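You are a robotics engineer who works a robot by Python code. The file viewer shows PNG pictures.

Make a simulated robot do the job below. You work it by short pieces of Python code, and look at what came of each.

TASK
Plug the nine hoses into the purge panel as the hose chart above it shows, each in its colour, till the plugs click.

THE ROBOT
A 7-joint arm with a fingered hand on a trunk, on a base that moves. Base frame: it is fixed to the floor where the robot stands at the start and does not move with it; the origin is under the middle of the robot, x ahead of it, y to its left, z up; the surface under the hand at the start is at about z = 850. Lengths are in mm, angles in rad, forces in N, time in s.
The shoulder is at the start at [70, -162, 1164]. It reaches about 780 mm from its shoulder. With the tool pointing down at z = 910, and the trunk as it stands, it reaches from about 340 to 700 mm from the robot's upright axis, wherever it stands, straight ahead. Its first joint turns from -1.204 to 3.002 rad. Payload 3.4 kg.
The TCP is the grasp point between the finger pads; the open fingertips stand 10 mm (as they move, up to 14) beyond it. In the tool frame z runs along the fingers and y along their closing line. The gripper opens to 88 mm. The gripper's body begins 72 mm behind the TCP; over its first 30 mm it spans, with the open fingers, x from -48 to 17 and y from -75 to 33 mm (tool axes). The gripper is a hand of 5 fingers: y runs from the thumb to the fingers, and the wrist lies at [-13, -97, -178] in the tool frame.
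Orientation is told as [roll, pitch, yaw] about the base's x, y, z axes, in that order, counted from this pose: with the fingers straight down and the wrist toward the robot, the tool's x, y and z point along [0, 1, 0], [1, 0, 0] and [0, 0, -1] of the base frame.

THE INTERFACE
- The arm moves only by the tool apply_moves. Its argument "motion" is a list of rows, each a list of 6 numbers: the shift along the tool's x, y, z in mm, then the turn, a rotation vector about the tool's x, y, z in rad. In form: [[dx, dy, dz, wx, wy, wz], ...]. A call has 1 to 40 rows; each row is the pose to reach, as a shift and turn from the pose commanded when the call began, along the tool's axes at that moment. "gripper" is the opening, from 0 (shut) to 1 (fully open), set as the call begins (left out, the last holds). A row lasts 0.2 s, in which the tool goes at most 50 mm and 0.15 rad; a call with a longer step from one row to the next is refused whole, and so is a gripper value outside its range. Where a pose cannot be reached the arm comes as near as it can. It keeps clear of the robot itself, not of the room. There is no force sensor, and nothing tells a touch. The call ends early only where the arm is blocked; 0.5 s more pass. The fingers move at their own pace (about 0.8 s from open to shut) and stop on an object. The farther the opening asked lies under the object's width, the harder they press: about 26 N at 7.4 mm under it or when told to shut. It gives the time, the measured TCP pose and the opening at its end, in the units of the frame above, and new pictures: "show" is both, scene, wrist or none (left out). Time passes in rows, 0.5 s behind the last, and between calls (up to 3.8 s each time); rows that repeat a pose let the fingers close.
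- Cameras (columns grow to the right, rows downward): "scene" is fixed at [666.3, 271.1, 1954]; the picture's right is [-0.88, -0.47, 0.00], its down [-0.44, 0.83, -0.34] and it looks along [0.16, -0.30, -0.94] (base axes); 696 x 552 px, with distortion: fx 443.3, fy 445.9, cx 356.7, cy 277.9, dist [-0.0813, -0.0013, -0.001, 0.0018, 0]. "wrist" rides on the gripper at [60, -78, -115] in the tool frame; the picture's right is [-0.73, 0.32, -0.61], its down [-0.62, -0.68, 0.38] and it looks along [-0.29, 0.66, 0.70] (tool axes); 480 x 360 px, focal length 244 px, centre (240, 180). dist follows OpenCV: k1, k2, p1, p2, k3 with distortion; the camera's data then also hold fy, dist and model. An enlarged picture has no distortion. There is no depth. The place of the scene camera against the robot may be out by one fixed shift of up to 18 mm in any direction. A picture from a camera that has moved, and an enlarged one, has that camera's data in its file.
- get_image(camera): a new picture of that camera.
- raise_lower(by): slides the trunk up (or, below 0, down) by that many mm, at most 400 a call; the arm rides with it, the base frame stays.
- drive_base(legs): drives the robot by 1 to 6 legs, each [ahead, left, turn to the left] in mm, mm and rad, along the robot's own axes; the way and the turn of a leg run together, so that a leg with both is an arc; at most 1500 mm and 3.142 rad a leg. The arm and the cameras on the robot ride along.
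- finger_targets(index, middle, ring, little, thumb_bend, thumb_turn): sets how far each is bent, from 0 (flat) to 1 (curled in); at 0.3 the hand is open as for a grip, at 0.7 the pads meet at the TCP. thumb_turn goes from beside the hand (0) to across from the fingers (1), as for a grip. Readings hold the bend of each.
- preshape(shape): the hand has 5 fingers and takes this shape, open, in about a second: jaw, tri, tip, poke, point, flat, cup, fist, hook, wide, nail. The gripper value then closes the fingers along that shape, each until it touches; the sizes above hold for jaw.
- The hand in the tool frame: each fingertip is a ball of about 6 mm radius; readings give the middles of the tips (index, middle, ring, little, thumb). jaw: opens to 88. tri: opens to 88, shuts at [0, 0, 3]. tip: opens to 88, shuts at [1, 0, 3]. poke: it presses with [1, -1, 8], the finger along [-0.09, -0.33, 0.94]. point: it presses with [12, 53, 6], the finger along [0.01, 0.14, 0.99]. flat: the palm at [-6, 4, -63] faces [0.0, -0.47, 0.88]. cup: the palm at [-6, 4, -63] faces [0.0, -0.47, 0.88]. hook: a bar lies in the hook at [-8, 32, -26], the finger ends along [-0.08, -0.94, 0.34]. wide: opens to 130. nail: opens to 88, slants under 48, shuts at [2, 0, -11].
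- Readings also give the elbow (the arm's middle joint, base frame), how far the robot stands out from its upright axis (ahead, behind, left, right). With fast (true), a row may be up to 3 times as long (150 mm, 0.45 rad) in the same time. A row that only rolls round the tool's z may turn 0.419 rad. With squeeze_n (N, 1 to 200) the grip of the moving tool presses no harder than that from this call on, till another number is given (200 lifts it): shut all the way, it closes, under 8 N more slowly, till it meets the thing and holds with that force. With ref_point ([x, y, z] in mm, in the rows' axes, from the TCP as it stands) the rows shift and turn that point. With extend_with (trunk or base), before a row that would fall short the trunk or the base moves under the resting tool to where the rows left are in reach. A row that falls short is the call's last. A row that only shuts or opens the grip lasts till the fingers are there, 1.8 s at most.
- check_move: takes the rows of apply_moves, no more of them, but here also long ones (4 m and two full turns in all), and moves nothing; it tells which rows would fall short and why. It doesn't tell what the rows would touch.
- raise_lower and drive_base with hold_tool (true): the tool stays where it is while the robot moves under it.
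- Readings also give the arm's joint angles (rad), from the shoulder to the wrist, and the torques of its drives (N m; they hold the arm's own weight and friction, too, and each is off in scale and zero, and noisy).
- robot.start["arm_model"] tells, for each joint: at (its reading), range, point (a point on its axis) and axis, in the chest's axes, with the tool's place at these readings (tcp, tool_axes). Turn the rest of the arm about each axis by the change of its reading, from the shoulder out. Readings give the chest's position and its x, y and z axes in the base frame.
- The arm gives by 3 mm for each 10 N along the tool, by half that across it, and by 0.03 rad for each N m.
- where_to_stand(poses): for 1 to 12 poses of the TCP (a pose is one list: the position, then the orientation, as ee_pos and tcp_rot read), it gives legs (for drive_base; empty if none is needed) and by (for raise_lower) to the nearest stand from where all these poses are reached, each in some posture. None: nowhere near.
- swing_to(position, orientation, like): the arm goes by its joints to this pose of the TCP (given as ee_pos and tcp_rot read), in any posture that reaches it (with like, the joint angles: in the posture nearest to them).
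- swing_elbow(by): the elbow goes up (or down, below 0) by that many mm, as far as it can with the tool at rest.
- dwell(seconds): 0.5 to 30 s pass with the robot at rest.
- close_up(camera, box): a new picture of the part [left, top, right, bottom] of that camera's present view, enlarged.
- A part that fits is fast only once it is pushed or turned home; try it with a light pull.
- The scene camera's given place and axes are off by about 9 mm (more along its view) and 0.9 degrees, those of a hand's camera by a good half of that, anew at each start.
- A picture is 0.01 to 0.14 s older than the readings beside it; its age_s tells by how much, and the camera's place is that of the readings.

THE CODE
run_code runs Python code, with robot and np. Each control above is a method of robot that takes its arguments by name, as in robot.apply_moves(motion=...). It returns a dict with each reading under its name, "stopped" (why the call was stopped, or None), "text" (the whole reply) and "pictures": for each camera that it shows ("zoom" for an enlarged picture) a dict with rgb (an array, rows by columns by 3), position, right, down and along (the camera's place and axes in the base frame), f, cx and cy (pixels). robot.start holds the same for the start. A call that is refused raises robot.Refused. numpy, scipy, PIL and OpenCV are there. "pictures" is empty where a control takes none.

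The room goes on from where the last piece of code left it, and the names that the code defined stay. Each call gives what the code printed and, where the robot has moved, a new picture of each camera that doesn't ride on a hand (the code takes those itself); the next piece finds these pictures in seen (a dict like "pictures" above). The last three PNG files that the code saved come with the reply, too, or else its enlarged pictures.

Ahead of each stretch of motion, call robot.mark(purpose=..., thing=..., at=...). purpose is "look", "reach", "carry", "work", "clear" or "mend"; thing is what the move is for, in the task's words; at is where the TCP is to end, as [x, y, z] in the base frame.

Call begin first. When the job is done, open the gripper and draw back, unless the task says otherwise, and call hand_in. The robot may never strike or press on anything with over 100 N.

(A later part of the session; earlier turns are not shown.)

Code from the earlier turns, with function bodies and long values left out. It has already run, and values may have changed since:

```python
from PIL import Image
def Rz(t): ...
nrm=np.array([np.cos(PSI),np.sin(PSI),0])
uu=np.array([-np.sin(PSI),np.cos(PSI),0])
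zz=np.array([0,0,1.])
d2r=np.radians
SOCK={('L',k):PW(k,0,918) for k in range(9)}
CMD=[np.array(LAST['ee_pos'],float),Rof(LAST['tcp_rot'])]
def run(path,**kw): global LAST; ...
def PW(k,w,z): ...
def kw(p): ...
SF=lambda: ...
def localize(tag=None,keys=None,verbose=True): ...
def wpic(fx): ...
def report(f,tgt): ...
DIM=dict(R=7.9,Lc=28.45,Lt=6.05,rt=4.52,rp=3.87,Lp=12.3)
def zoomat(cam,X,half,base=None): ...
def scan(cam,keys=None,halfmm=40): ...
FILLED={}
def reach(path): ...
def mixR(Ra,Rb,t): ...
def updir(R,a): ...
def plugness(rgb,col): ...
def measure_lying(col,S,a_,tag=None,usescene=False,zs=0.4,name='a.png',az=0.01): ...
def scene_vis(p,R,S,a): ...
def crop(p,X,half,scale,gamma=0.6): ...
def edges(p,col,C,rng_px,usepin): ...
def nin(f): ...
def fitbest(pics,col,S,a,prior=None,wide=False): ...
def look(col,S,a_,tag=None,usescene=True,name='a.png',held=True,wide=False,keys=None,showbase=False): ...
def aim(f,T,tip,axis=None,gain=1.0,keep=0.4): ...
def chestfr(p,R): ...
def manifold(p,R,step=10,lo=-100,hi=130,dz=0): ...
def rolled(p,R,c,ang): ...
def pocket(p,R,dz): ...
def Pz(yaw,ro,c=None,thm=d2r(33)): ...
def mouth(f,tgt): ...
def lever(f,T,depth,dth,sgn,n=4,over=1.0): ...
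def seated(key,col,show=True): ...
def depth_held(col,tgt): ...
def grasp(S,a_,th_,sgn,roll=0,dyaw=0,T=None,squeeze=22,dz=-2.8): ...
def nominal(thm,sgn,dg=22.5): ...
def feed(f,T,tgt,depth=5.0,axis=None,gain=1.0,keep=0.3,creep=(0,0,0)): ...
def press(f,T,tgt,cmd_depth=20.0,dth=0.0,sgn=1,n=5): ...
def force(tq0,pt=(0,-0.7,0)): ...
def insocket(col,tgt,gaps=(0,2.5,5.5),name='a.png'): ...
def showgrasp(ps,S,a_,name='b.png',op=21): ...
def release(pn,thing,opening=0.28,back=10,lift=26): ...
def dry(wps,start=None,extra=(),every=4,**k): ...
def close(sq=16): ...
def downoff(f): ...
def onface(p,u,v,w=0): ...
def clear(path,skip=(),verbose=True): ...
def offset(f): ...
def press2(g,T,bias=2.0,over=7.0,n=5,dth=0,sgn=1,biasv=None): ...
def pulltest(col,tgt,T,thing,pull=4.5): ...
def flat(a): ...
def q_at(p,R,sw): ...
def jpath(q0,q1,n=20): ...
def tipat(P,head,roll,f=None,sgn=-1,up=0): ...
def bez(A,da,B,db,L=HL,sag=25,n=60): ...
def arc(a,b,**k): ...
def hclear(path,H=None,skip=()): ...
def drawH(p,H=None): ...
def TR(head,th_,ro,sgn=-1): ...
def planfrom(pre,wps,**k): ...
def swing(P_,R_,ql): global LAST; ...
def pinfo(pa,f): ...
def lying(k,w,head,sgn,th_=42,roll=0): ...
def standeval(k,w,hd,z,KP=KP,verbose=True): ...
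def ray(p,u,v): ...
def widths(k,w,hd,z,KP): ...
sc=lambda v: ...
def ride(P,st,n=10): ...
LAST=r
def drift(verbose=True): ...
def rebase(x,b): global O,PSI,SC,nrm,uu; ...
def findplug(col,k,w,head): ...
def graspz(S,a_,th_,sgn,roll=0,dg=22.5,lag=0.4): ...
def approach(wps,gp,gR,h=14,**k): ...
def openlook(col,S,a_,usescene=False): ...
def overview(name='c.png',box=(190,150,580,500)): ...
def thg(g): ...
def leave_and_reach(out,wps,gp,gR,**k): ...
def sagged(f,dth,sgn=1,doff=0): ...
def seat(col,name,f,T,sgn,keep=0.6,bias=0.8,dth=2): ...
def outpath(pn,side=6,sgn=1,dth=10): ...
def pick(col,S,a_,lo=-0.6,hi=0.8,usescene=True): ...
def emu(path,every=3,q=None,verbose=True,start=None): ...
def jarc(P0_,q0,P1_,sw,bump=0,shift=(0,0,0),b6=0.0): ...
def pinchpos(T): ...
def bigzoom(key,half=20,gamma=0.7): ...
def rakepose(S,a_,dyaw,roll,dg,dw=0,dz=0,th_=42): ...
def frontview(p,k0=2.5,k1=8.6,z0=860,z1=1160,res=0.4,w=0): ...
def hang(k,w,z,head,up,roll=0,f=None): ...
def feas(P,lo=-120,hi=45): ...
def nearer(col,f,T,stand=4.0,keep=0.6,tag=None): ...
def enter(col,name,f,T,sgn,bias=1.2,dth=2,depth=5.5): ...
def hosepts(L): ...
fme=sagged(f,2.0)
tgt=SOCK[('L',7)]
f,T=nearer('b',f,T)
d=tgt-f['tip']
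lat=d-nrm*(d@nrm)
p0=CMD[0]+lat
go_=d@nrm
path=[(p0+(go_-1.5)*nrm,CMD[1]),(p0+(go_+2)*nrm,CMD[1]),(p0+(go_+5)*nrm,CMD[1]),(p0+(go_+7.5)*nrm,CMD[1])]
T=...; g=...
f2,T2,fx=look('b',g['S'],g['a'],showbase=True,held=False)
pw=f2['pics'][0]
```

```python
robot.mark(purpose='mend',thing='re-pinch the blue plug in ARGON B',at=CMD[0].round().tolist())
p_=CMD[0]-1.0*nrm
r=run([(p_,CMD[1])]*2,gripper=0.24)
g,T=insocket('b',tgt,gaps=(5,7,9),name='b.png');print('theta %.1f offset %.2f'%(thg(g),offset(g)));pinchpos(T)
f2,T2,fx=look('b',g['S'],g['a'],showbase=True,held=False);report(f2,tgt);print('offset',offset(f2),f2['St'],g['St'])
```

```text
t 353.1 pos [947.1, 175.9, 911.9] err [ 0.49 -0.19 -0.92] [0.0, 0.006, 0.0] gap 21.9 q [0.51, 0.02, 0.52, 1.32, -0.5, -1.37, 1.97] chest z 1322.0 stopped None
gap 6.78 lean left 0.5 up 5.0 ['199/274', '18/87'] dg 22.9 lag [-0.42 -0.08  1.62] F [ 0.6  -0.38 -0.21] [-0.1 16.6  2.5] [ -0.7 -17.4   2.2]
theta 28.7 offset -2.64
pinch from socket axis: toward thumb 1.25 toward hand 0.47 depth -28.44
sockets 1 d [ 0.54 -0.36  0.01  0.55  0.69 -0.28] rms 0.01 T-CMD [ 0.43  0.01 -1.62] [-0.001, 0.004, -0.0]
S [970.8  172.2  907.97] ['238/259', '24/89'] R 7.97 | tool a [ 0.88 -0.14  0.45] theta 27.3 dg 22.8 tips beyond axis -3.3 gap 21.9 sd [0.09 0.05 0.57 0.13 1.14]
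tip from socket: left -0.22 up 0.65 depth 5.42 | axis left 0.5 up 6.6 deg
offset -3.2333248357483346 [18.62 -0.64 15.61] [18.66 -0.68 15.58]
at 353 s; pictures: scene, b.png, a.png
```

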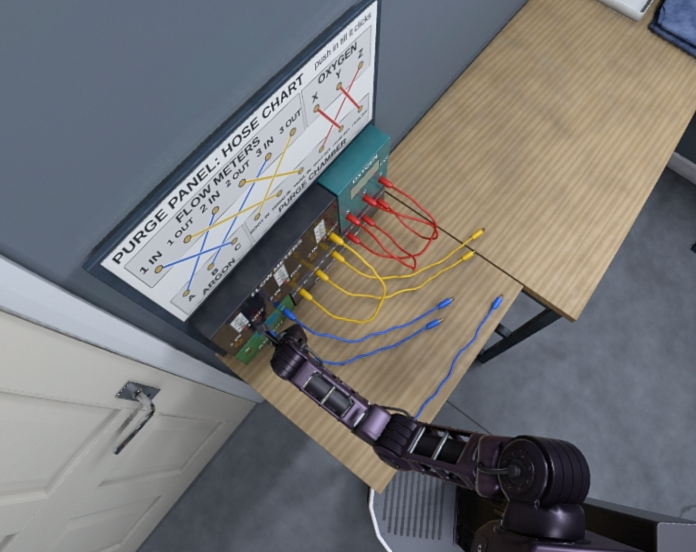

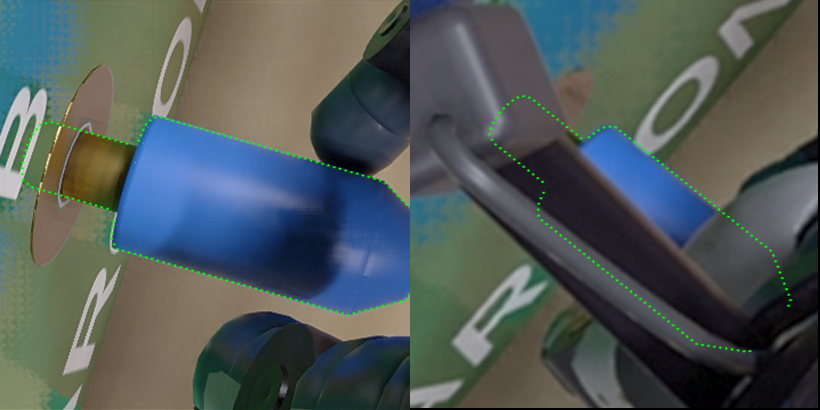

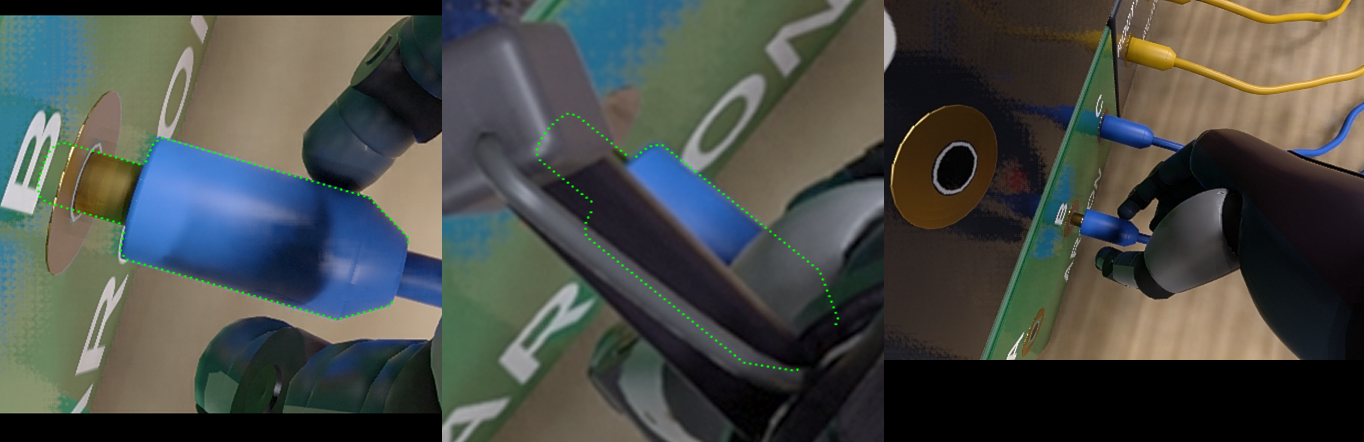

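```python
c1=g['St']-g['dg']*g['at'];c2=f2['St']-f2['dg']*f2['at'];cc=(c1+c2)/2;at_=(g['at']+f2['at'])/2
sh=cc-np.array([0.9,-0.3,3.0]);sh-=at_*(sh@at_);sh+=0.15*(-updir(np.eye(3),at_));print(c1,c2,sh)
p_=CMD[0]+CMD[1]@sh
r=run([(p_,CMD[1])]*2)
g,T=insocket('b',tgt,gaps=(5,7,9),name='b.png');print('theta %.1f offset %.2f'%(thg(g),offset(g)),g['St']-g['dg']*g['at']);pinchpos(T)
f2,T2,fx=look('b',g['S'],g['a'],showbase=True,held=False);report(f2,tgt);print('offset',offset(f2),f2['St']-f2['dg']*f2['at'])
o=(offset(g)+offset(f2))/2
if -0.7<o<0.9:
    close(16)
    g,T=insocket('b',tgt,gaps=(5,7,9),name='b.png');print('theta %.1f offset %.2f'%(thg(g),offset(g)),g['St']-g['dg']*g['at']);pinchpos(T)
```

```text
[-1.26  2.3   4.66] [-1.41  2.61  5.25] [-1.06  2.57  2.75]
t 353.7 pos [947.5, 176.4, 907.9] err [ 0.65  1.31 -1.15] [0.002, 0.005, 0.0] gap 22.4 q [0.5, 0.02, 0.52, 1.31, -0.5, -1.36, 1.98] chest z 1322.0 stopped None
gap 6.52 lean left 0.6 up 6.4 ['205/284', '20/88'] dg 23.8 lag [ 0.14 -0.92  2.73] F [ 1.72 -0.85 -1.08] [-0.1 16.6  2.5] [ -0.7 -17.4   2.2]
theta 27.4 offset 1.04 [0.16 0.17 1.44]
pinch from socket axis: toward thumb -0.90 toward hand -3.92 depth -28.60
sockets 1 d [ 0.29  0.36 -0.7  -0.53  0.26 -0.47] rms 0.01 T-CMD [ 0.02  0.94 -2.72] [-0.002, 0.005, 0.002]
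S [971.1  172.43 908.27] ['243/266', '23/89'] R 7.95 | tool a [ 0.89 -0.16  0.43] theta 26.1 dg 23.8 tips beyond axis 0.8 gap 22.4 sd [0.09 0.05 0.55 0.12 1.04]
tip from socket: left 0.11 up 1.24 depth 5.64 | axis left 0.7 up 7.9 deg
offset 0.851007912659283 [0.07 0.3  1.64]
at 354 s; pictures: scene, b.png, a.png
```

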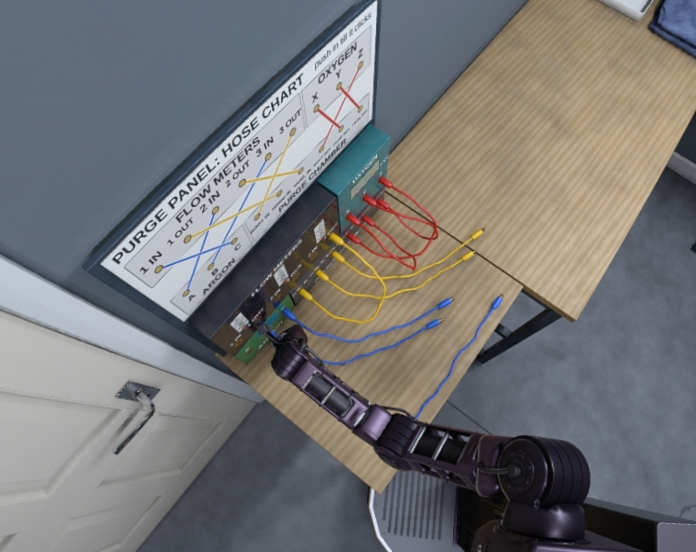

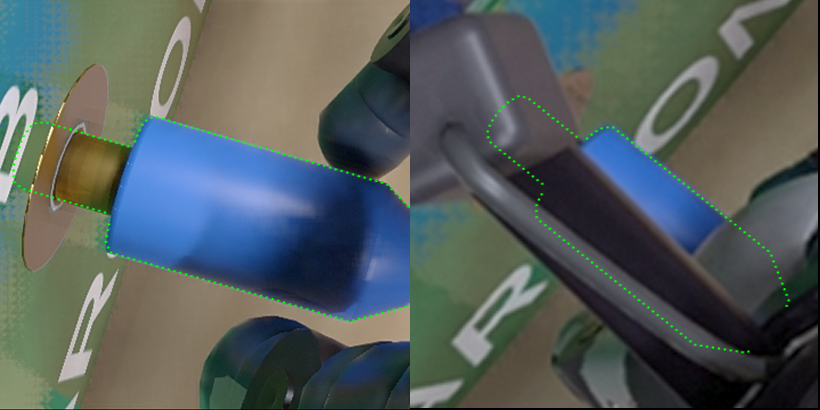

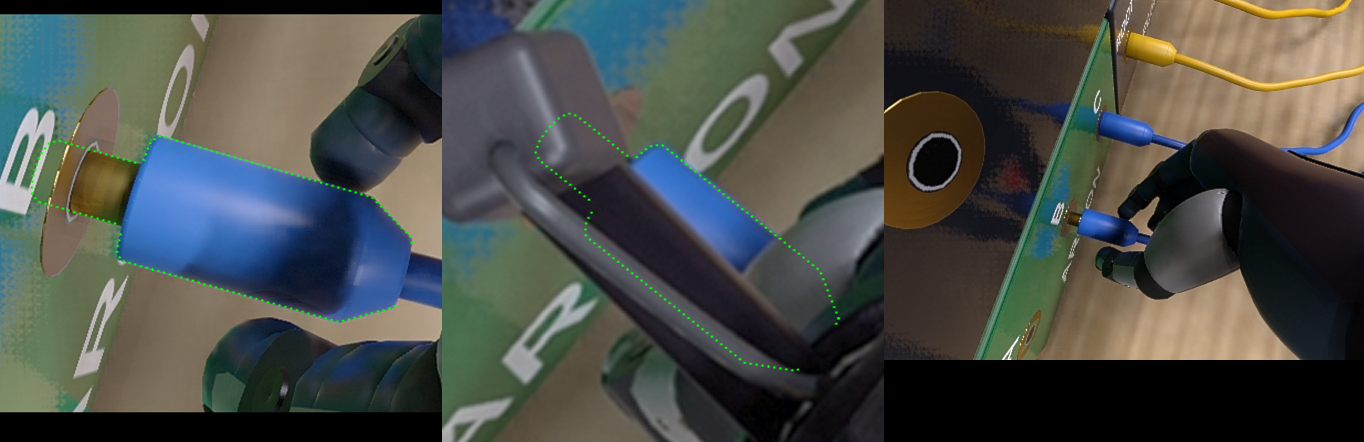

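```python
p_=CMD[0]+0.4*updir(CMD[1],nrm)
r=run([(p_,CMD[1])]*2,gripper=0.0,squeeze_n=16)
g,T=insocket('b',tgt,gaps=(5,7,9),name='b.png');print('theta %.1f offset %.2f'%(thg(g),offset(g)),g['St']-g['dg']*g['at']);pinchpos(T)
if r['finger_gap']>11.8 and abs(offset(g))<1.6:
    robot.mark(purpose='work',thing='blue hose plug into ARGON B',at=(CMD[0]+7*nrm).round().tolist())
    path=lever(g,T,DIM['Lp']-g['gap']+1.0,0,1,n=2,over=1.0)
    run(path)
    g,T=insocket('b',tgt,gaps=(3,5,7),name='a.png');print('theta %.1f offset %.2f'%(thg(g),offset(g)),g['St']-g['dg']*g['at']);pinchpos(T)
```

```text
t 355.3 pos [948.7, 175.3, 906.9] err [ 1.88  0.38 -2.51] [-0.0, 0.004, -0.001] gap 10.7 q [0.51, 0.02, 0.52, 1.3, -0.5, -1.36, 1.98] chest z 1322.0 stopped None
gap 6.84 lean left 0.8 up 4.6 ['148/280', '18/87'] dg 21.8 lag [-1.04 -0.39  1.91] F [-1.41 -0.36 -0.75] [0.3 8.8 3.4] [ -1.2 -11.9   2.5]
theta 29.2 offset 0.72 [ 0.34 -0.27  1.89]
pinch from socket axis: toward thumb -1.04 toward hand -2.55 depth -27.41
at 355 s; pictures: scene, b.png
```

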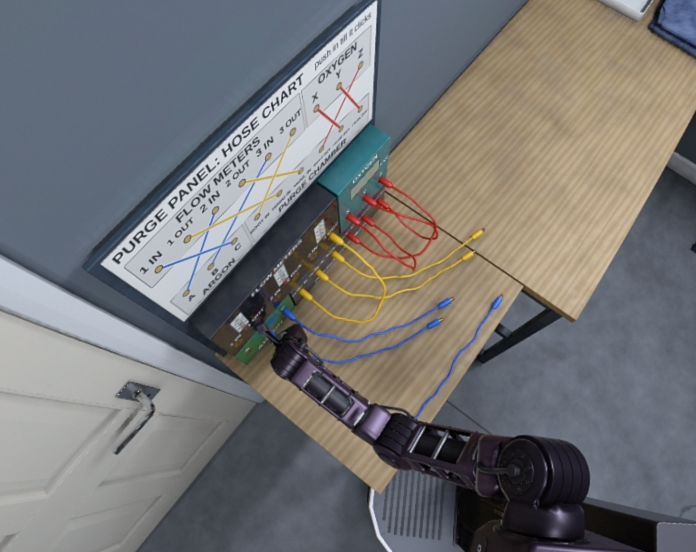

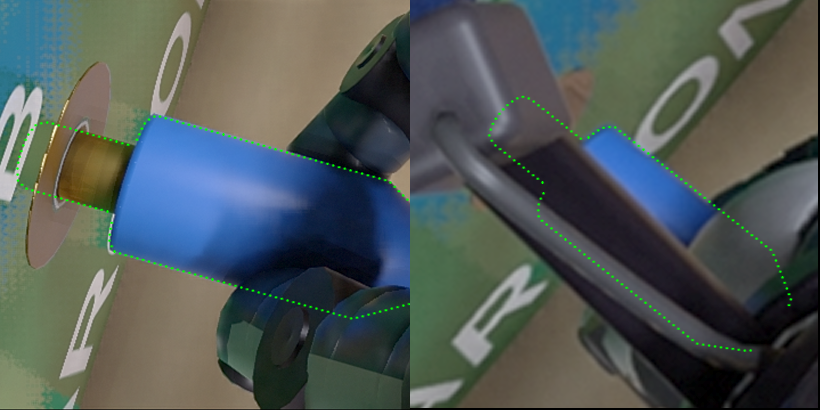

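```python
robot.mark(purpose='work',thing='blue hose plug into ARGON B',at=(CMD[0]+7*nrm).round().tolist())
path=lever(g,T,DIM['Lp']-g['gap']+2.0,0,1,n=2,over=1.1);print(path[-1][0]-CMD[0])
run(path)
g,T=insocket('b',tgt,gaps=(3,5,7),name='a.png');print('theta %.1f offset %.2f'%(thg(g),offset(g)),g['St']-g['dg']*g['at']);pinchpos(T)
if abs(np.degrees(g['a']@uu))<3 and abs(np.degrees(g['a'][2]))<3.5 and abs(offset(g))<1.5:
    g2=dict(g);g2['a']=g['a'].copy();g2['a'][2]*=0.5
    path=press2(g2,T,bias=1.3,over=9.0,n=6,dth=d2r(2),sgn=1);clear(path)
    if reach(path):
        run(path)
        g,T=insocket('b',tgt,gaps=(0,2.5,5.5),name='b.png');print('theta %.1f offset %.2f'%(thg(g),offset(g)));clear([T]);pinchpos(T)
```

```text
[2.   0.27 2.64]
t 356.2 pos [948.9, 174.7, 909.9] err [ 0.08 -0.49 -2.15] [-0.001, 0.005, -0.002] gap 10.7 q [0.51, 0.02, 0.52, 1.3, -0.5, -1.36, 1.98] chest z 1321.5 stopped None
gap 6.58 lean left 2.0 up 2.4 ['147/278', '19/87'] dg 21.2 lag [0.53 0.62 3.  ] F [ 3.88 -0.1   1.08] [1.1 9.7 3.5] [ -1.2 -11.9   2.5]
theta 31.6 offset 0.45 [ 0.57 -0.01  2.27]
pinch from socket axis: toward thumb -0.75 toward hand -0.98 depth -27.05
6 rows {'panel': (2.2, 5, 'tTip'), 'table': (54.9, 0, 'iDIP'), 'plugs': (14.4, 0, 'iPIP', ('L', 6))}
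every row is in reach
t 357.7 pos [959.2, 174.5, 911.4] err [-5.27 -0.24 -1.84] [-0.002, 0.006, -0.007] gap 10.7 q [0.54, 0.03, 0.52, 1.24, -0.52, -1.31, 2.02] chest z 1321.7 stopped None
gap -0.70 lean left 1.4 up 5.0 ['139/276', '17/87'] dg 18.9 lag [6.01 1.94 3.29] F [20.95 -1.04 -0.42] [1.1 9.7 3.5] [ -2.3 -11.4   2.4]
theta 31.1 offset -0.69
1 rows {'panel': (8.1, 0, 'tTip'), 'table': (52.0, 0, 'iDIP'), 'plugs': (12.1, 0, 'iPIP', ('L', 6))}
pinch from socket axis: toward thumb 0.43 toward hand -0.46 depth -16.96
at 358 s; pictures: scene, a.png, b.png
```

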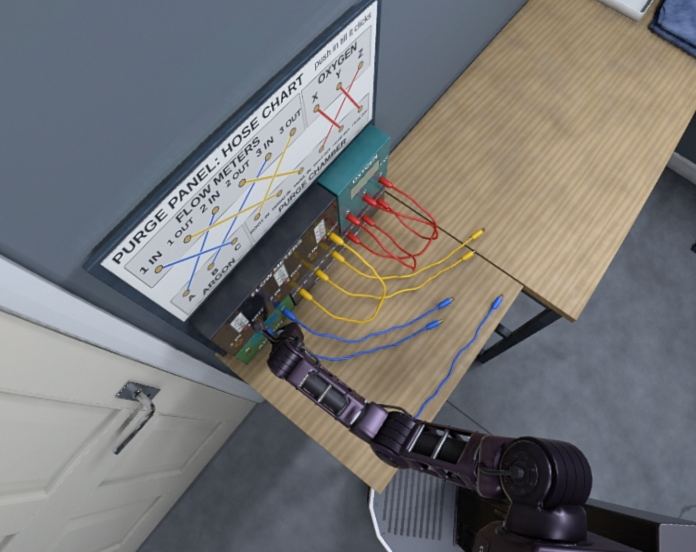

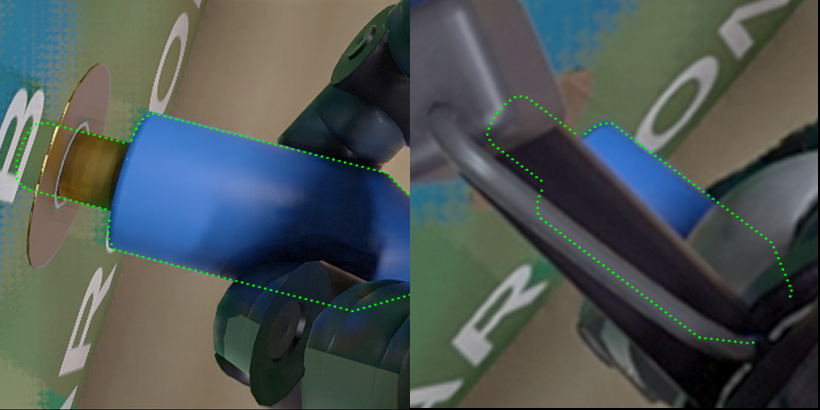

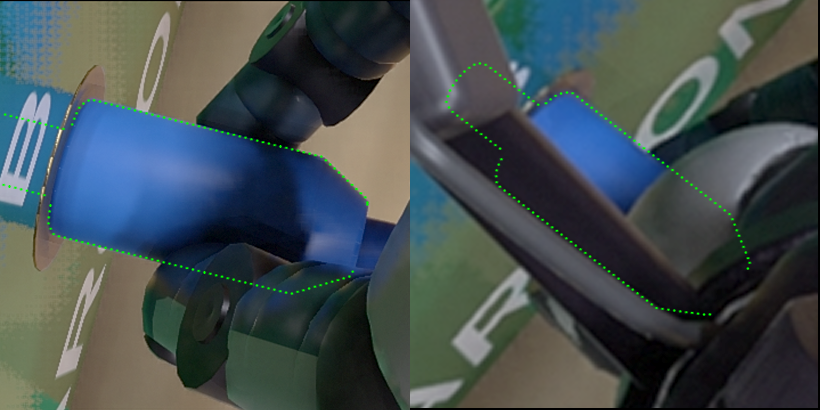

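```python
pn,g=pulltest('b',tgt,(T[0]+2.0*zz,T[1]),'blue plug in ARGON B')
```

```text
t 358.4 pos [955.4, 174.6, 909.7] err [ 3.58 -0.36 -2.25] [-0.002, -0.001, -0.003] gap 11.0 q [0.51, 0.02, 0.52, 1.29, -0.52, -1.32, 2.01] chest z 1322.1 stopped None
gap -0.64 lean left 0.9 up 5.1 ['140/275', '20/87'] dg 20.8 lag [-2.97 -0.42  2.63] F [-1.69 -2.12  2.25] [ 1.8 10.3  3.4] [  0.8 -11.5   2.4]
at 358 s; pictures: scene, a.png
```

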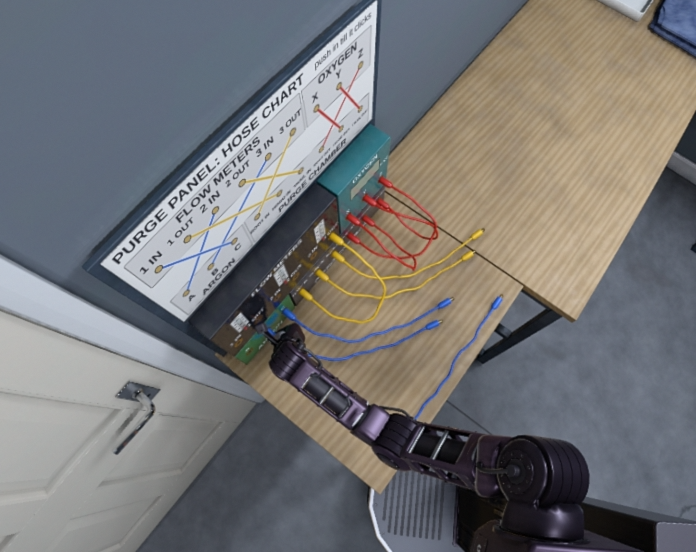

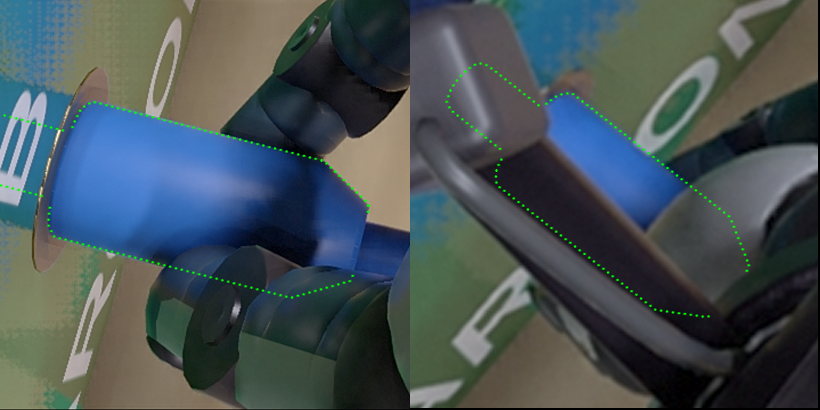

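```python
FILLED[('L',7)]='b'
S,a_,ps=findplug('b',7.44,405,90);print(kw(S),np.degrees(np.arctan2(a_@uu,a_@nrm)));showgrasp(ps,S,a_)
for th_ in (38,42,46):
  for ro in (0,15):
    gp,gR=graspz(S,a_,th_,1,roll=ro,dg=22.5,lag=1.0);print(th_,ro,feas((gp,gR)))
gp,gR=graspz(S,a_,42,1,dg=22.5,lag=1.0)
manifold(gp,gR,lo=-180,hi=180)
print(reach([(gp,gR)]))
print('L8');P8=tipat(SOCK[('L',8)]+13*nrm,0,28,fme,1);manifold(*P8,lo=-180,hi=0)
```

```text
b S [584.39 254.08 856.71] kw [  7.27 401.52] head 90.0 [0.17 0.99 0.  ] ['0/92']
[  7.27 401.46] 90.0
38 0 -37..42
38 15 -56..43
42 0 -38..41
42 15 -55..44
46 0 -39..20
46 15 -54..35
 -178 [ 0.91  0.15  2.89  2.02 -0.33 -2.09 -2.18] -0.67 elbow z 1114
 -168 [ 0.87  0.02  2.79  2.02 -0.17 -2.13 -2.01] -0.71 elbow z 1103
 -158 [ 0.81 -0.11  2.67  2.02  0.01 -2.14 -1.82] -0.73 elbow z 1092
 -148 [ 0.74 -0.22  2.55  2.02  0.18 -2.12 -1.64] -0.71 elbow z 1082
 -138 [ 0.66 -0.33  2.42  2.02  0.35 -2.08 -1.46] -0.67 elbow z 1073
 -128 [ 0.55 -0.43  2.27  2.02  0.5  -2.02 -1.3 ] -0.61 elbow z 1066
 -118 [ 0.43 -0.51  2.11  2.02  0.63 -1.94 -1.15] -0.52 elbow z 1060
 -108 [ 0.29 -0.57  1.92  2.02  0.75 -1.84 -1.03] -0.42 elbow z 1055
  -98 [ 0.13 -0.6   1.73  2.02  0.84 -1.72 -0.91] -0.31 elbow z 1053
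  -88 [-0.04 -0.61  1.53  2.02  0.93 -1.6  -0.81] -0.21 elbow z 1052
  -78 [-0.2  -0.59  1.32  2.02  1.   -1.47 -0.72] -0.19 elbow z 1054
  -68 [-0.35 -0.54  1.13  2.02  1.06 -1.34 -0.64] -0.14 elbow z 1057
  -58 [-0.48 -0.47  0.96  2.02  1.12 -1.2  -0.57] -0.07 elbow z 1062
  -48 [-0.6  -0.39  0.8   2.02  1.16 -1.05 -0.49] 0.02 elbow z 1068
  -38 [-0.7  -0.28  0.66  2.02  1.2  -0.91 -0.42] 0.12 elbow z 1076
  -28 [-0.77 -0.17  0.53  2.02  1.22 -0.76 -0.35] 0.23 elbow z 1086
  -18 [-0.84 -0.05  0.42  2.02  1.23 -0.61 -0.26] 0.32 elbow z 1096
   -8 [-0.88  0.08  0.31  2.02  1.22 -0.46 -0.16] 0.27 elbow z 1106
    2 [-0.92  0.21  0.2   2.02  1.15 -0.32 -0.  ] 0.23 elbow z 1117
   12 [-0.94  0.34  0.1   2.02  0.91 -0.18  0.32] 0.21 elbow z 1128
   22 [-0.95  0.48 -0.01  2.02 -0.05 -0.11  1.37] 0.21 elbow z 1139
   32 [-0.94  0.61 -0.12  2.02 -0.94 -0.19  2.34] 0.22 elbow z 1149
   42 [-0.9   0.75 -0.25  2.02 -1.16 -0.33  2.65] 0.25 elbow z 1158
   52 [-0.84  0.88 -0.41  2.02 -1.22 -0.48  2.79] 0.21 elbow z 1165
   62 [-0.73  0.99 -0.61  2.02 -1.23 -0.62  2.9 ] 0.11 elbow z 1171
   72 [-0.54  1.1  -0.88  2.02 -1.22 -0.77  2.98] 0.02 elbow z 1176
   82 [-0.27  1.16 -1.24  2.02 -1.19 -0.92  3.05] -0.05 elbow z 1178
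   92 [ 0.08  1.18 -1.67  2.02 -1.16 -1.06  3.13] -0.12 elbow z 1179
  102 [ 0.41  1.14 -2.08  2.02 -1.11 -1.21 -3.08] -0.08 elbow z 1177
  112 [ 0.64  1.05 -2.39  2.02 -1.06 -1.35 -3.01] -0.01 elbow z 1174
  122 [ 0.79  0.94 -2.63  2.02 -1.   -1.48 -2.93] -0.07 elbow z 1169
  132 [ 0.88  0.82 -2.81  2.02 -0.92 -1.61 -2.84] -0.24 elbow z 1163
  142 [ 0.93  0.69 -2.95  2.02 -0.84 -1.73 -2.74] -0.38 elbow z 1155
  152 [ 0.95  0.55 -3.07  2.02 -0.74 -1.84 -2.62] -0.51 elbow z 1145
  162 [ 0.95  0.42  3.1   2.02 -0.62 -1.94 -2.49] -0.54 elbow z 1135
  172 [ 0.94  0.28  3.    2.02 -0.49 -2.02 -2.35] -0.61 elbow z 1125
every row is in reach
True
L8
 -177 [ 1.1  -0.36  1.62  1.21 -1.31 -0.73  1.6 ] 0.04 elbow z 1185
 -167 [ 1.   -0.36  1.44  1.21 -1.21 -0.84  1.65] 0.04 elbow z 1164
 -157 [ 0.91 -0.34  1.26  1.21 -1.11 -0.93  1.7 ] 0.06 elbow z 1144
 -147 [ 0.82 -0.3   1.08  1.21 -1.   -1.03  1.76] 0.10 elbow z 1125
 -137 [ 0.74 -0.25  0.91  1.21 -0.9  -1.11  1.84] 0.15 elbow z 1109
 -127 [ 0.67 -0.19  0.74  1.21 -0.79 -1.19  1.91] 0.21 elbow z 1095
 -117 [ 0.61 -0.12  0.59  1.21 -0.68 -1.26  2.  ] 0.15 elbow z 1084
 -107 [ 0.57 -0.04  0.43  1.21 -0.57 -1.33  2.09] 0.09 elbow z 1076
  -97 [ 0.54  0.04  0.29  1.21 -0.45 -1.38  2.18] 0.04 elbow z 1071
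  -87 [ 0.52  0.13  0.14  1.21 -0.33 -1.42  2.28] -0.00 elbow z 1071
  -77 [ 0.51  0.22 -0.01  1.21 -0.2  -1.45  2.39] -0.03 elbow z 1074
  -67 [ 0.52  0.32 -0.16  1.21 -0.08 -1.46  2.49] -0.05 elbow z 1080
  -57 [ 0.54  0.4  -0.32  1.21  0.05 -1.46  2.6 ] -0.05 elbow z 1090
  -47 [ 0.58  0.49 -0.48  1.21  0.17 -1.45  2.71] -0.04 elbow z 1103
  -37 [ 0.64  0.56 -0.66  1.21  0.3  -1.43  2.81] -0.01 elbow z 1119
  -27 [ 0.71  0.63 -0.85  1.21  0.42 -1.39  2.91] 0.03 elbow z 1137
  -17 [ 0.81  0.68 -1.06  1.21  0.54 -1.34  3.01] -0.01 elbow z 1156
   -7 [ 0.92  0.72 -1.28  1.21  0.65 -1.28  3.1 ] -0.10 elbow z 1177
at 358 s; pictures: scene, b.png
```

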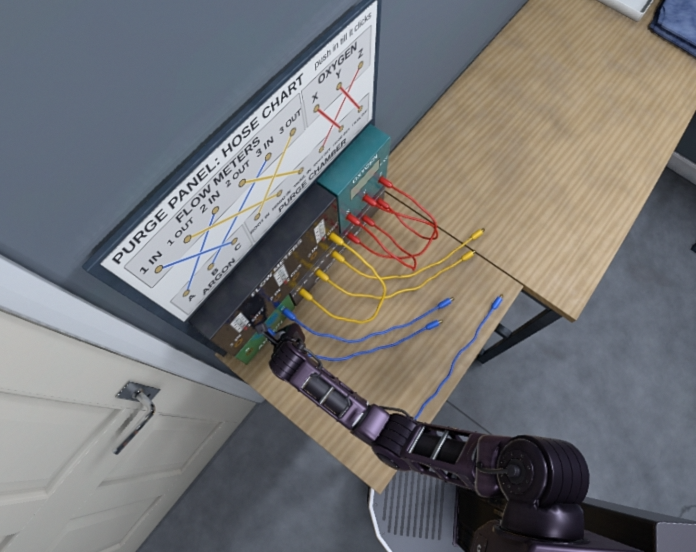

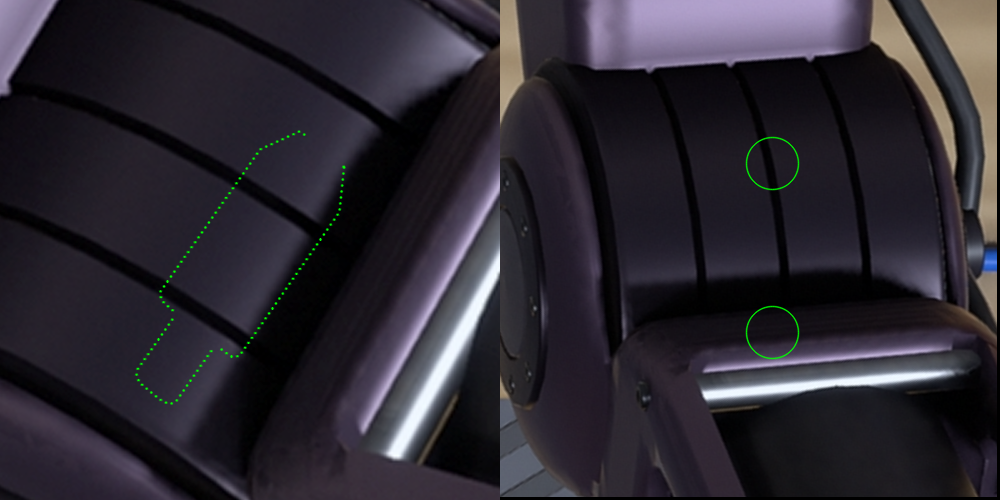

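```python
S=PW(7.44,405.5,857.5);a_=uu.copy()
gp,gR=graspz(S,a_,42,1,dg=22.5,lag=1.0)
out=outpath(pn,side=6,sgn=1,dth=10);clear(out,skip=[('L',7)]);hclear(out)
q0=emu(out,every=4)
hov=(gp+[0,0,45],gR)
for sw in (-25,-15):
    mid=jarc(out[-1],q0,hov,sw,bump=40)
    print([ (kw(p).round(1).tolist(),round(p[2])) for p,R in mid])
    path=planfrom(out,mid,v=48,w=0.14);clear(path,skip=[('L',7)]);hclear(path);reach(path);emu(path,3)
```

```text
4 rows {'panel': (10.2, 0, 'tTip'), 'table': (53.9, 0, 'iDIP'), 'plugs': (13.0, 0, 'iPIP', ('L', 6))}
hoses {'r2': (257.5, 2, 'iMCP'), 'r7': (320.7, 2, 'iMCP'), 'r4': (259.3, 2, 'iMCP'), 'F': (76.9, 2, 'iPIP'), 'tube3': (185.2, 2, 'iMCP'), 'tube5': (92.3, 1, 'cam'), 'tube7': (13.0, 0, 'cam'), 'b1': (18.3, 0, 'iPIP')}
  row 4 [ 0.43 -0.05  0.52  1.48 -0.59 -1.27  2.08] err 0.0 swivel -107
  least margin 0.09
[([7.1, 65.6], 916), ([7.2, 101.9], 900), ([7.3, 141.3], 890), ([7.3, 182.5], 884), ([7.3, 224.2], 881), ([7.3, 265.3], 881), ([7.3, 304.8], 883), ([7.2, 341.7], 888), ([7.1, 375.3], 894), ([7.0, 405.0], 903)]
19 rows {'panel': (10.2, 0, 'tTip'), 'table': (25.4, 12, 'iDIP'), 'plugs': (13.0, 0, 'iPIP', ('L', 6))}
hoses {'r2': (257.5, 2, 'iMCP'), 'r7': (320.7, 2, 'iMCP'), 'r4': (259.3, 2, 'iMCP'), 'F': (72.6, 7, 'palmM'), 'tube3': (185.2, 2, 'iMCP'), 'tube5': (92.3, 1, 'cam'), 'tube7': (13.0, 0, 'cam'), 'b1': (18.3, 0, 'iPIP')}
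every row is in reach
  row 3 [ 0.48 -0.01  0.53  1.38 -0.54 -1.31  2.02] err 0.0 swivel -106
  row 6 [ 0.31 -0.05  0.5   1.58 -0.43 -1.26  1.89] err 0.0 swivel -103
  row 9 [ 0.05 -0.01  0.43  1.79 -0.11 -1.24  1.57] err 0.0 swivel -92
  row 12 [-0.25  0.07  0.35  1.98  0.2  -1.12  1.29] err 0.0 swivel -76
  row 15 [-0.61  0.18  0.26  2.13  0.44 -0.81  1.02] err 0.0 swivel -50
  row 18 [-0.97  0.33  0.14  2.21  0.53 -0.35  0.76] err 0.0 swivel 1
  row 19 [-1.02  0.35  0.12  2.22  0.53 -0.28  0.73] err 0.0 swivel 11
  least margin 0.09
[([7.0, 61.8], 919), ([7.1, 94.9], 905), ([7.1, 131.6], 896), ([7.2, 171.1], 890), ([7.2, 212.3], 887), ([7.2, 254.1], 886), ([7.2, 295.3], 887), ([7.1, 334.8], 890), ([7.1, 371.7], 896), ([7.0, 405.0], 903)]
19 rows {'panel': (10.2, 0, 'tTip'), 'table': (32.9, 12, 'iDIP'), 'plugs': (13.0, 0, 'iPIP', ('L', 6))}
hoses {'r2': (257.5, 2, 'iMCP'), 'r7': (320.7, 2, 'iMCP'), 'r4': (258.8, 6, 'iMCP'), 'F': (64.8, 8, 'palmL'), 'tube3': (185.2, 2, 'iMCP'), 'tube5': (92.3, 1, 'cam'), 'tube7': (13.0, 0, 'cam'), 'b1': (18.3, 0, 'iPIP')}
every row is in reach
  row 3 [ 0.48 -0.01  0.53  1.38 -0.54 -1.31  2.02] err 0.0 swivel -106
  row 6 [ 0.31 -0.04  0.49  1.58 -0.44 -1.25  1.9 ] err 0.0 swivel -103
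  row 9 [ 0.05  0.01  0.42  1.78 -0.14 -1.2   1.58] err 0.0 swivel -91
  row 12 [-0.25  0.1   0.34  1.97  0.15 -1.07  1.33] err 0.0 swivel -74
  row 15 [-0.6   0.22  0.25  2.12  0.38 -0.78  1.09] err 0.0 swivel -48
  row 18 [-0.96  0.36  0.12  2.21  0.44 -0.34  0.87] err 0.0 swivel 2
  row 19 [-1.02  0.37  0.11  2.22  0.43 -0.26  0.83] err 0.0 swivel 13
  least margin 0.09
at 358 s; pictures: scene
```

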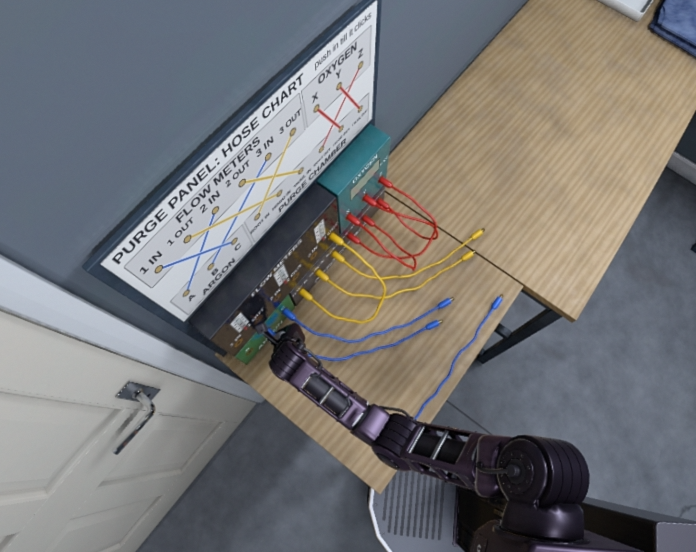

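```python
hov=(gp+[0,0,32],gR)
mid=jarc(out[-1],q0,hov,-25,bump=88);print([ (kw(p).round(1).tolist(),round(p[2])) for p,R in mid])
path=planfrom(out,mid,v=48,w=0.14);w=clear(path,skip=[('L',7)])
if reach(path) and w['table'][0]>20:
    robot.mark(purpose='clear',thing='blue plug in ARGON B',at=out[-1][0].round().tolist())
    run(out[:2],gripper=0.27)
    robot.mark(purpose='reach',thing='left plug of the last blue hose',at=gp.round().tolist())
    run(path[2:])
    S,a_,ps=findplug('b',7.44,405,90);print(kw(S),np.degrees(np.arctan2(a_@uu,a_@nrm)));showgrasp(ps,S,a_)
    f,T=openlook('b',S,a_,True)
    overview('c.png')
```

```text
[([7.1, 65.6], 929), ([7.3, 102.3], 926), ([7.4, 142.0], 925), ([7.4, 183.5], 925), ([7.4, 225.5], 923), ([7.4, 266.6], 920), ([7.4, 306.0], 914), ([7.3, 342.6], 906), ([7.2, 375.8], 898), ([7.0, 405.0], 890)]
19 rows {'panel': (10.2, 0, 'tTip'), 'table': (37.8, 18, 'little'), 'plugs': (13.0, 0, 'iPIP', ('L', 6))}
every row is in reach
t 359.3 pos [957.0, 172.1, 911.6] err [ 1.87 -1.44 -2.16] [-0.001, -0.0, -0.004] gap 24.3 q [0.52, 0.02, 0.52, 1.28, -0.52, -1.32, 2.01] chest z 1321.4 stopped None
t 363.9 pos [576.8, 239.3, 889.2] err [-1.72 -1.28 -1.08] [0.002, 0.002, -0.003] gap 25.5 q [-1.0, 0.41, 0.06, 2.17, 0.26, -0.22, 1.01] chest z 1322.3 stopped None
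b S [582.3  266.85 856.71] kw [  7.46 405.76] head 90.1 [ 0.17  0.99 -0.  ] ['89/93']
[  7.46 405.7 ] 90.06135913026247
sockets 1 d [-0.59  0.25 -0.35 -1.83 -1.16 -0.06] rms 0.01 T-CMD [-0.8  -1.99 -2.18] [0.003, 0.002, -0.002]
S [582.47 266.93 857.95] ['156/218', '88/93'] R 7.80 | tool a [ 0.74 -0.    0.67] theta 42.2 dg 27.2 tips beyond axis -28.4 gap 25.5 sd [0.1  0.1  0.2  0.31 0.74]
open offset -28.48 side -0.1
at 364 s; pictures: scene, b.png, a.png, c.png
```

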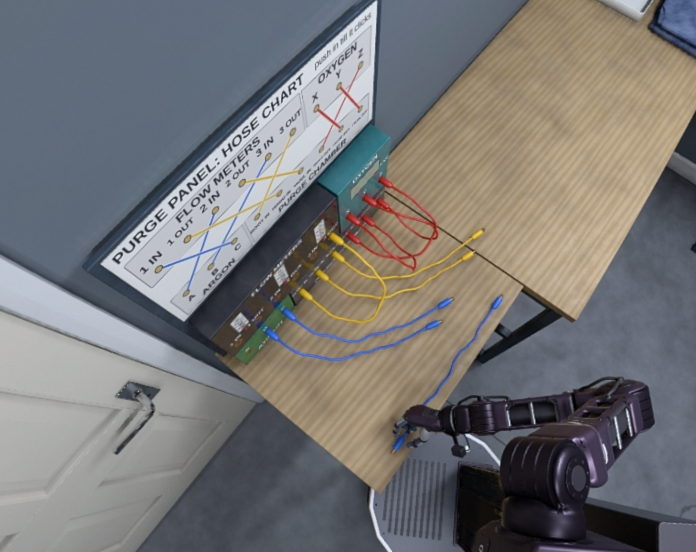

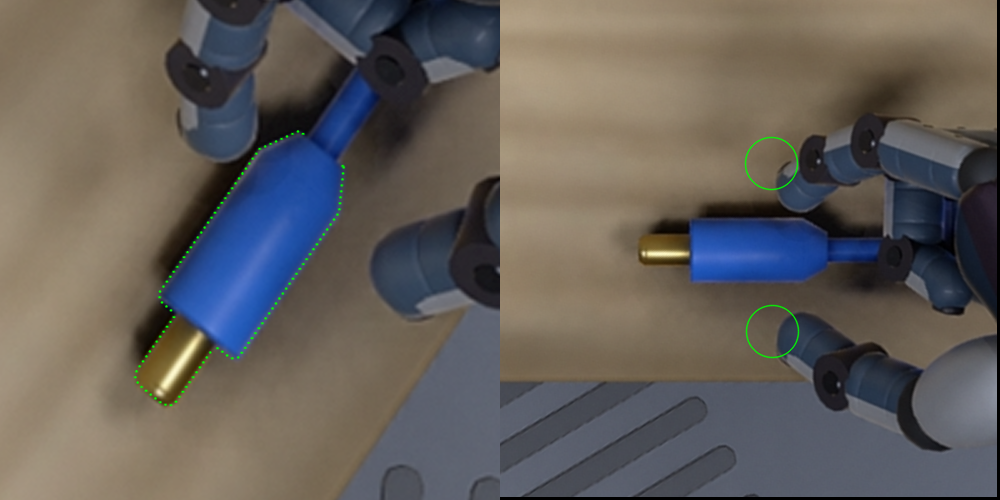

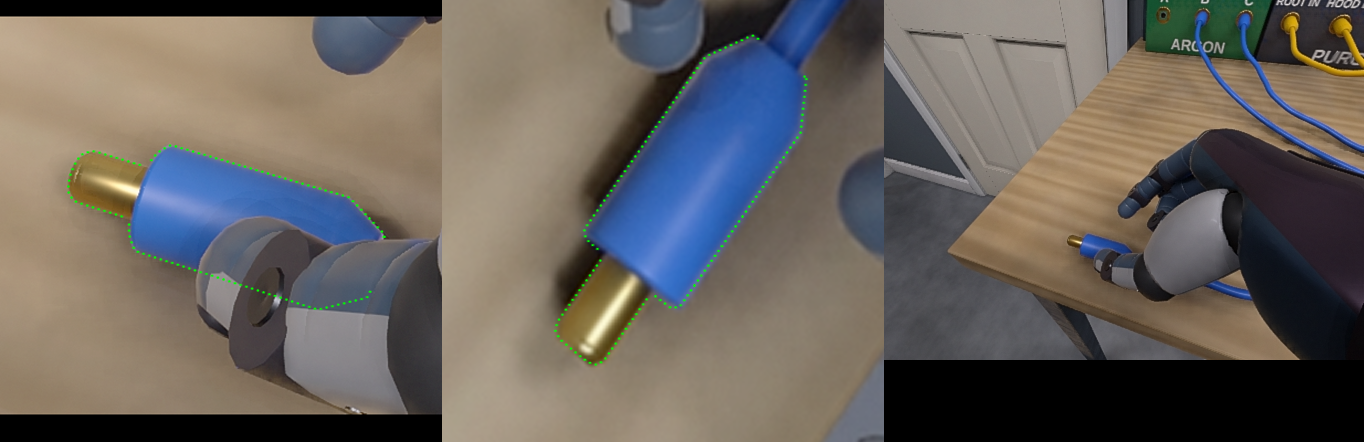

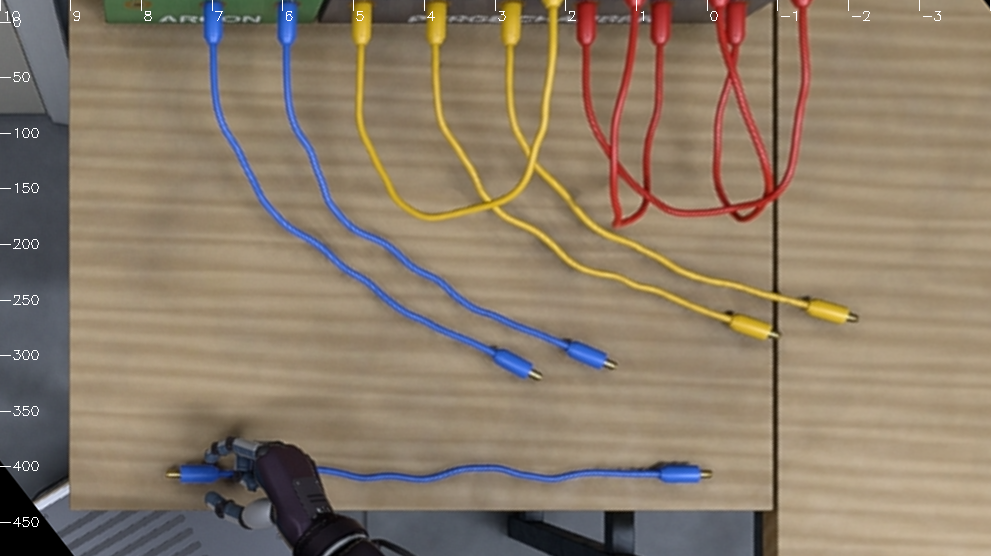

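```python
S=f['S'];a_=flat(f['a'])
dsp=(S-22.6*a_-[0,0,0.35])-(T[0]+T[1]@np.array([0.9,-0.5,3.0]));print(dsp)
gp=CMD[0]+dsp;gR=CMD[1].copy()
path=[(gp+[0,0,16],gR),(gp+[0,0,6],gR),(gp+[0,0,1.5],gR),(gp,gR)];clear(path)
run(path)
f,T,ok=pick('b',S,a_,-0.3,1.0,True);print(ok)
```

```text
[  0.91   3.34 -28.87]
4 rows {'panel': (366.7, 3, 'iPIP'), 'table': (8.9, 3, 'little'), 'plugs': (314.2, 0, 'iPIP', ('L', 7))}
t 365.0 pos [577.6, 243.6, 860.8] err [-1.83 -0.33 -0.61] [0.002, 0.002, -0.003] gap 25.5 q [-0.93, 0.4, 0.01, 2.05, 0.26, -0.16, 1.0] chest z 1322.3 stopped None
sockets 0 d [-0.25 -0.09 -0.62 -0.02 -0.31  0.06] rms 0.00 T-CMD [-1.03 -0.69 -1.73] [0.002, 0.002, -0.004]
S [582.48 268.33 857.  ] ['233/247', '62/93'] R 7.97 | tool a [ 0.75 -0.    0.67] theta 41.8 dg 23.8 tips beyond axis -1.1 gap 25.5 sd [0.11 0.07 0.19 0.36 0.65]
open offset -1.16 side -0.3
False
at 365 s; pictures: scene, a.png
```

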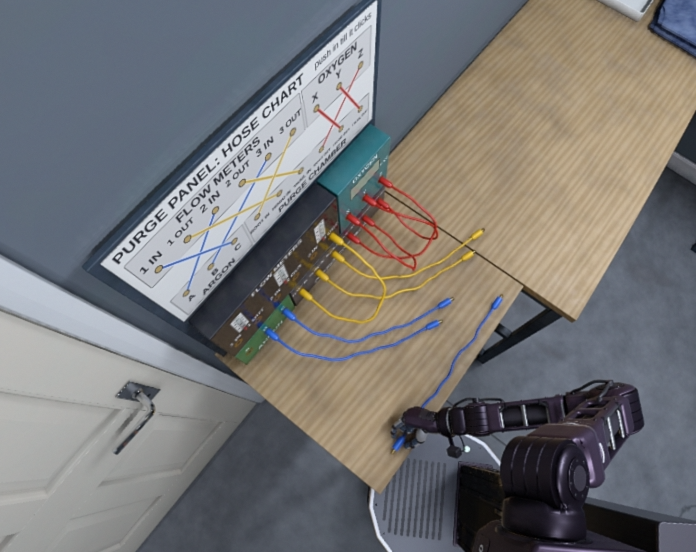

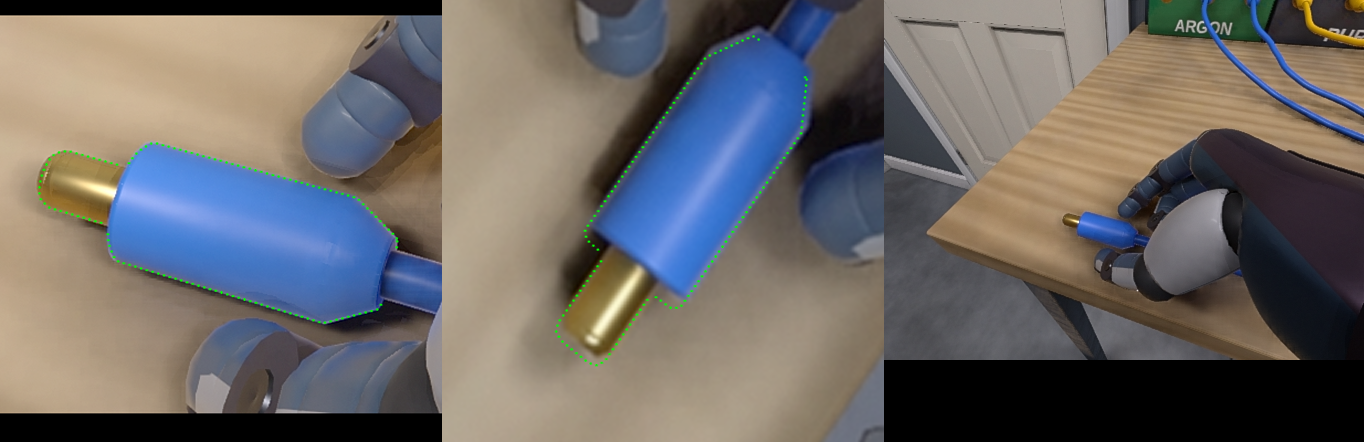

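```python
f1,T1=openlook('b',f['S'],f['a'],False)
print(DIM)
```

```text
sockets 0 d [-0.25 -0.09 -0.62 -0.02 -0.31  0.06] rms 0.00 T-CMD [-1.03 -0.69 -1.73] [0.002, 0.002, -0.004]
S [581.86 268.19 857.99] ['246/250'] R 7.90 | tool a [ 0.74 -0.    0.67] theta 42.0 dg 23.6 tips beyond axis 0.0 gap 25.5 sd [0.17 0.09 0.26 0.55 0.97]
open offset -0.08 side -0.9
{'R': 7.9, 'Lc': 28.45, 'Lt': 6.05, 'rt': 4.52, 'rp': 3.87, 'Lp': 12.3}
at 365 s; pictures: a.png
```

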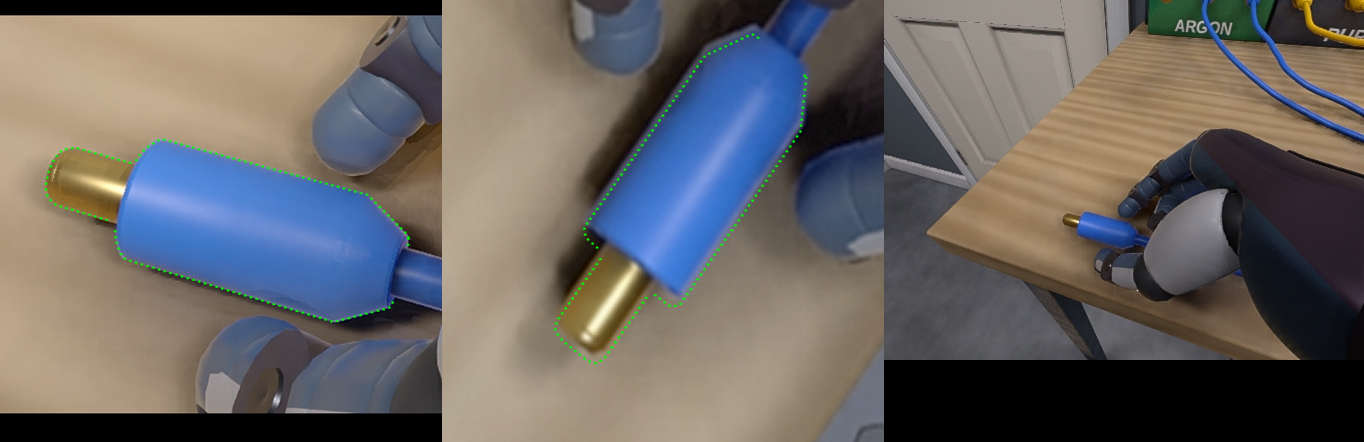

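```python
gp=CMD[0]+0.7*a_-[0,0,0.6]
r=run([(gp,gR)]*2,gripper=0.0,squeeze_n=16);print(r['fingertips'][0],r['fingertips'][4])
f,T,fx=look('b',f1['S'],f1['a'],usescene=False,showbase=True);print('offset',offset(f))
fm0=sagged(f,2);fme=sagged(f,8)
tgt=SOCK[('L',8)]
for nm,st in dict(A=[hang(7.6,400,900,88,4),hang(8.3,350,930,70,8,6),hang(8.5,240,945,42,12,16),hang(8.35,120,935,18,10,24,sagged(f,6)),tipat(PW(8.05,42,914),4,28,fme,1,up=5),tipat(tgt-14*nrm,0,28,fme,1,up=2)]).items():
    pb,ok=dry(st,v=42,extra=[tipat(tgt+12*nrm,0,28,fme,1)],every=2);hclear(pb)
```

```text
t 366.3 pos [579.9, 243.3, 860.5] err [ 0.35 -1.31 -0.31] [0.002, 0.002, -0.003] gap 13.4 q [-0.92, 0.4, 0.0, 2.04, 0.26, -0.16, 1.0] chest z 1322.2 stopped None
[0.9, 11.3, 3.0] [1.5, -13.0, 1.9]
sockets 0 d [ 0.   -0.54 -0.29  0.55 -0.    0.  ] rms 0.00 T-CMD [ 0.02 -1.32 -1.67] [0.0, 0.0, -0.004]
S [581.92 267.69 858.74] ['191/254'] R 7.90 | tool a [ 0.76 -0.08  0.65] theta 40.5 dg 21.9 tips beyond axis 0.0 gap 13.4 sd [0.23 0.14 0.35 0.66 1.02]
offset 0.6824584696493081
16 rows {'panel': (39.8, 15, 'tTip'), 'table': (27.0, 0, 'little'), 'plugs': (20.2, 15, 'iPIP', ('L', 7))}
every row is in reach
  row 2 [-0.96  0.32  0.09  2.21  0.26 -0.32  1.04] err 0.0 swivel 0
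  row 4 [-0.82  0.08  0.13  2.31  0.17 -0.58  1.1 ] err 0.0 swivel -51
  row 6 [-0.64 -0.12  0.19  2.31  0.07 -0.75  1.19] err 0.0 swivel -86
  row 8 [-0.44 -0.25  0.25  2.26 -0.1  -0.89  1.33] err 0.0 swivel -103
  row 10 [-0.18 -0.29  0.32  2.11 -0.28 -1.05  1.51] err 0.0 swivel -109
  row 12 [ 0.1  -0.3   0.42  1.89 -0.46 -1.17  1.67] err 0.0 swivel -114
  row 14 [ 0.36 -0.26  0.54  1.6  -0.61 -1.25  1.84] err 0.0 swivel -118
  row 16 [ 0.55 -0.19  0.6   1.32 -0.71 -1.27  1.99] err 0.0 swivel -119
  least margin 0.10
hoses {'r2': (315.8, 1, 'palmL'), 'r7': (368.8, 0, 'wrist'), 'r4': (323.1, 14, 'iMCP'), 'F': (131.2, 14, 'iMCP'), 'tube3': (255.4, 15, 'iMCP'), 'tube5': (152.9, 15, 'iMCP'), 'tube7': (50.2, 15, 'cam'), 'b1': (78.2, 14, 'iPIP')}
at 366 s; pictures: scene, a.png
```

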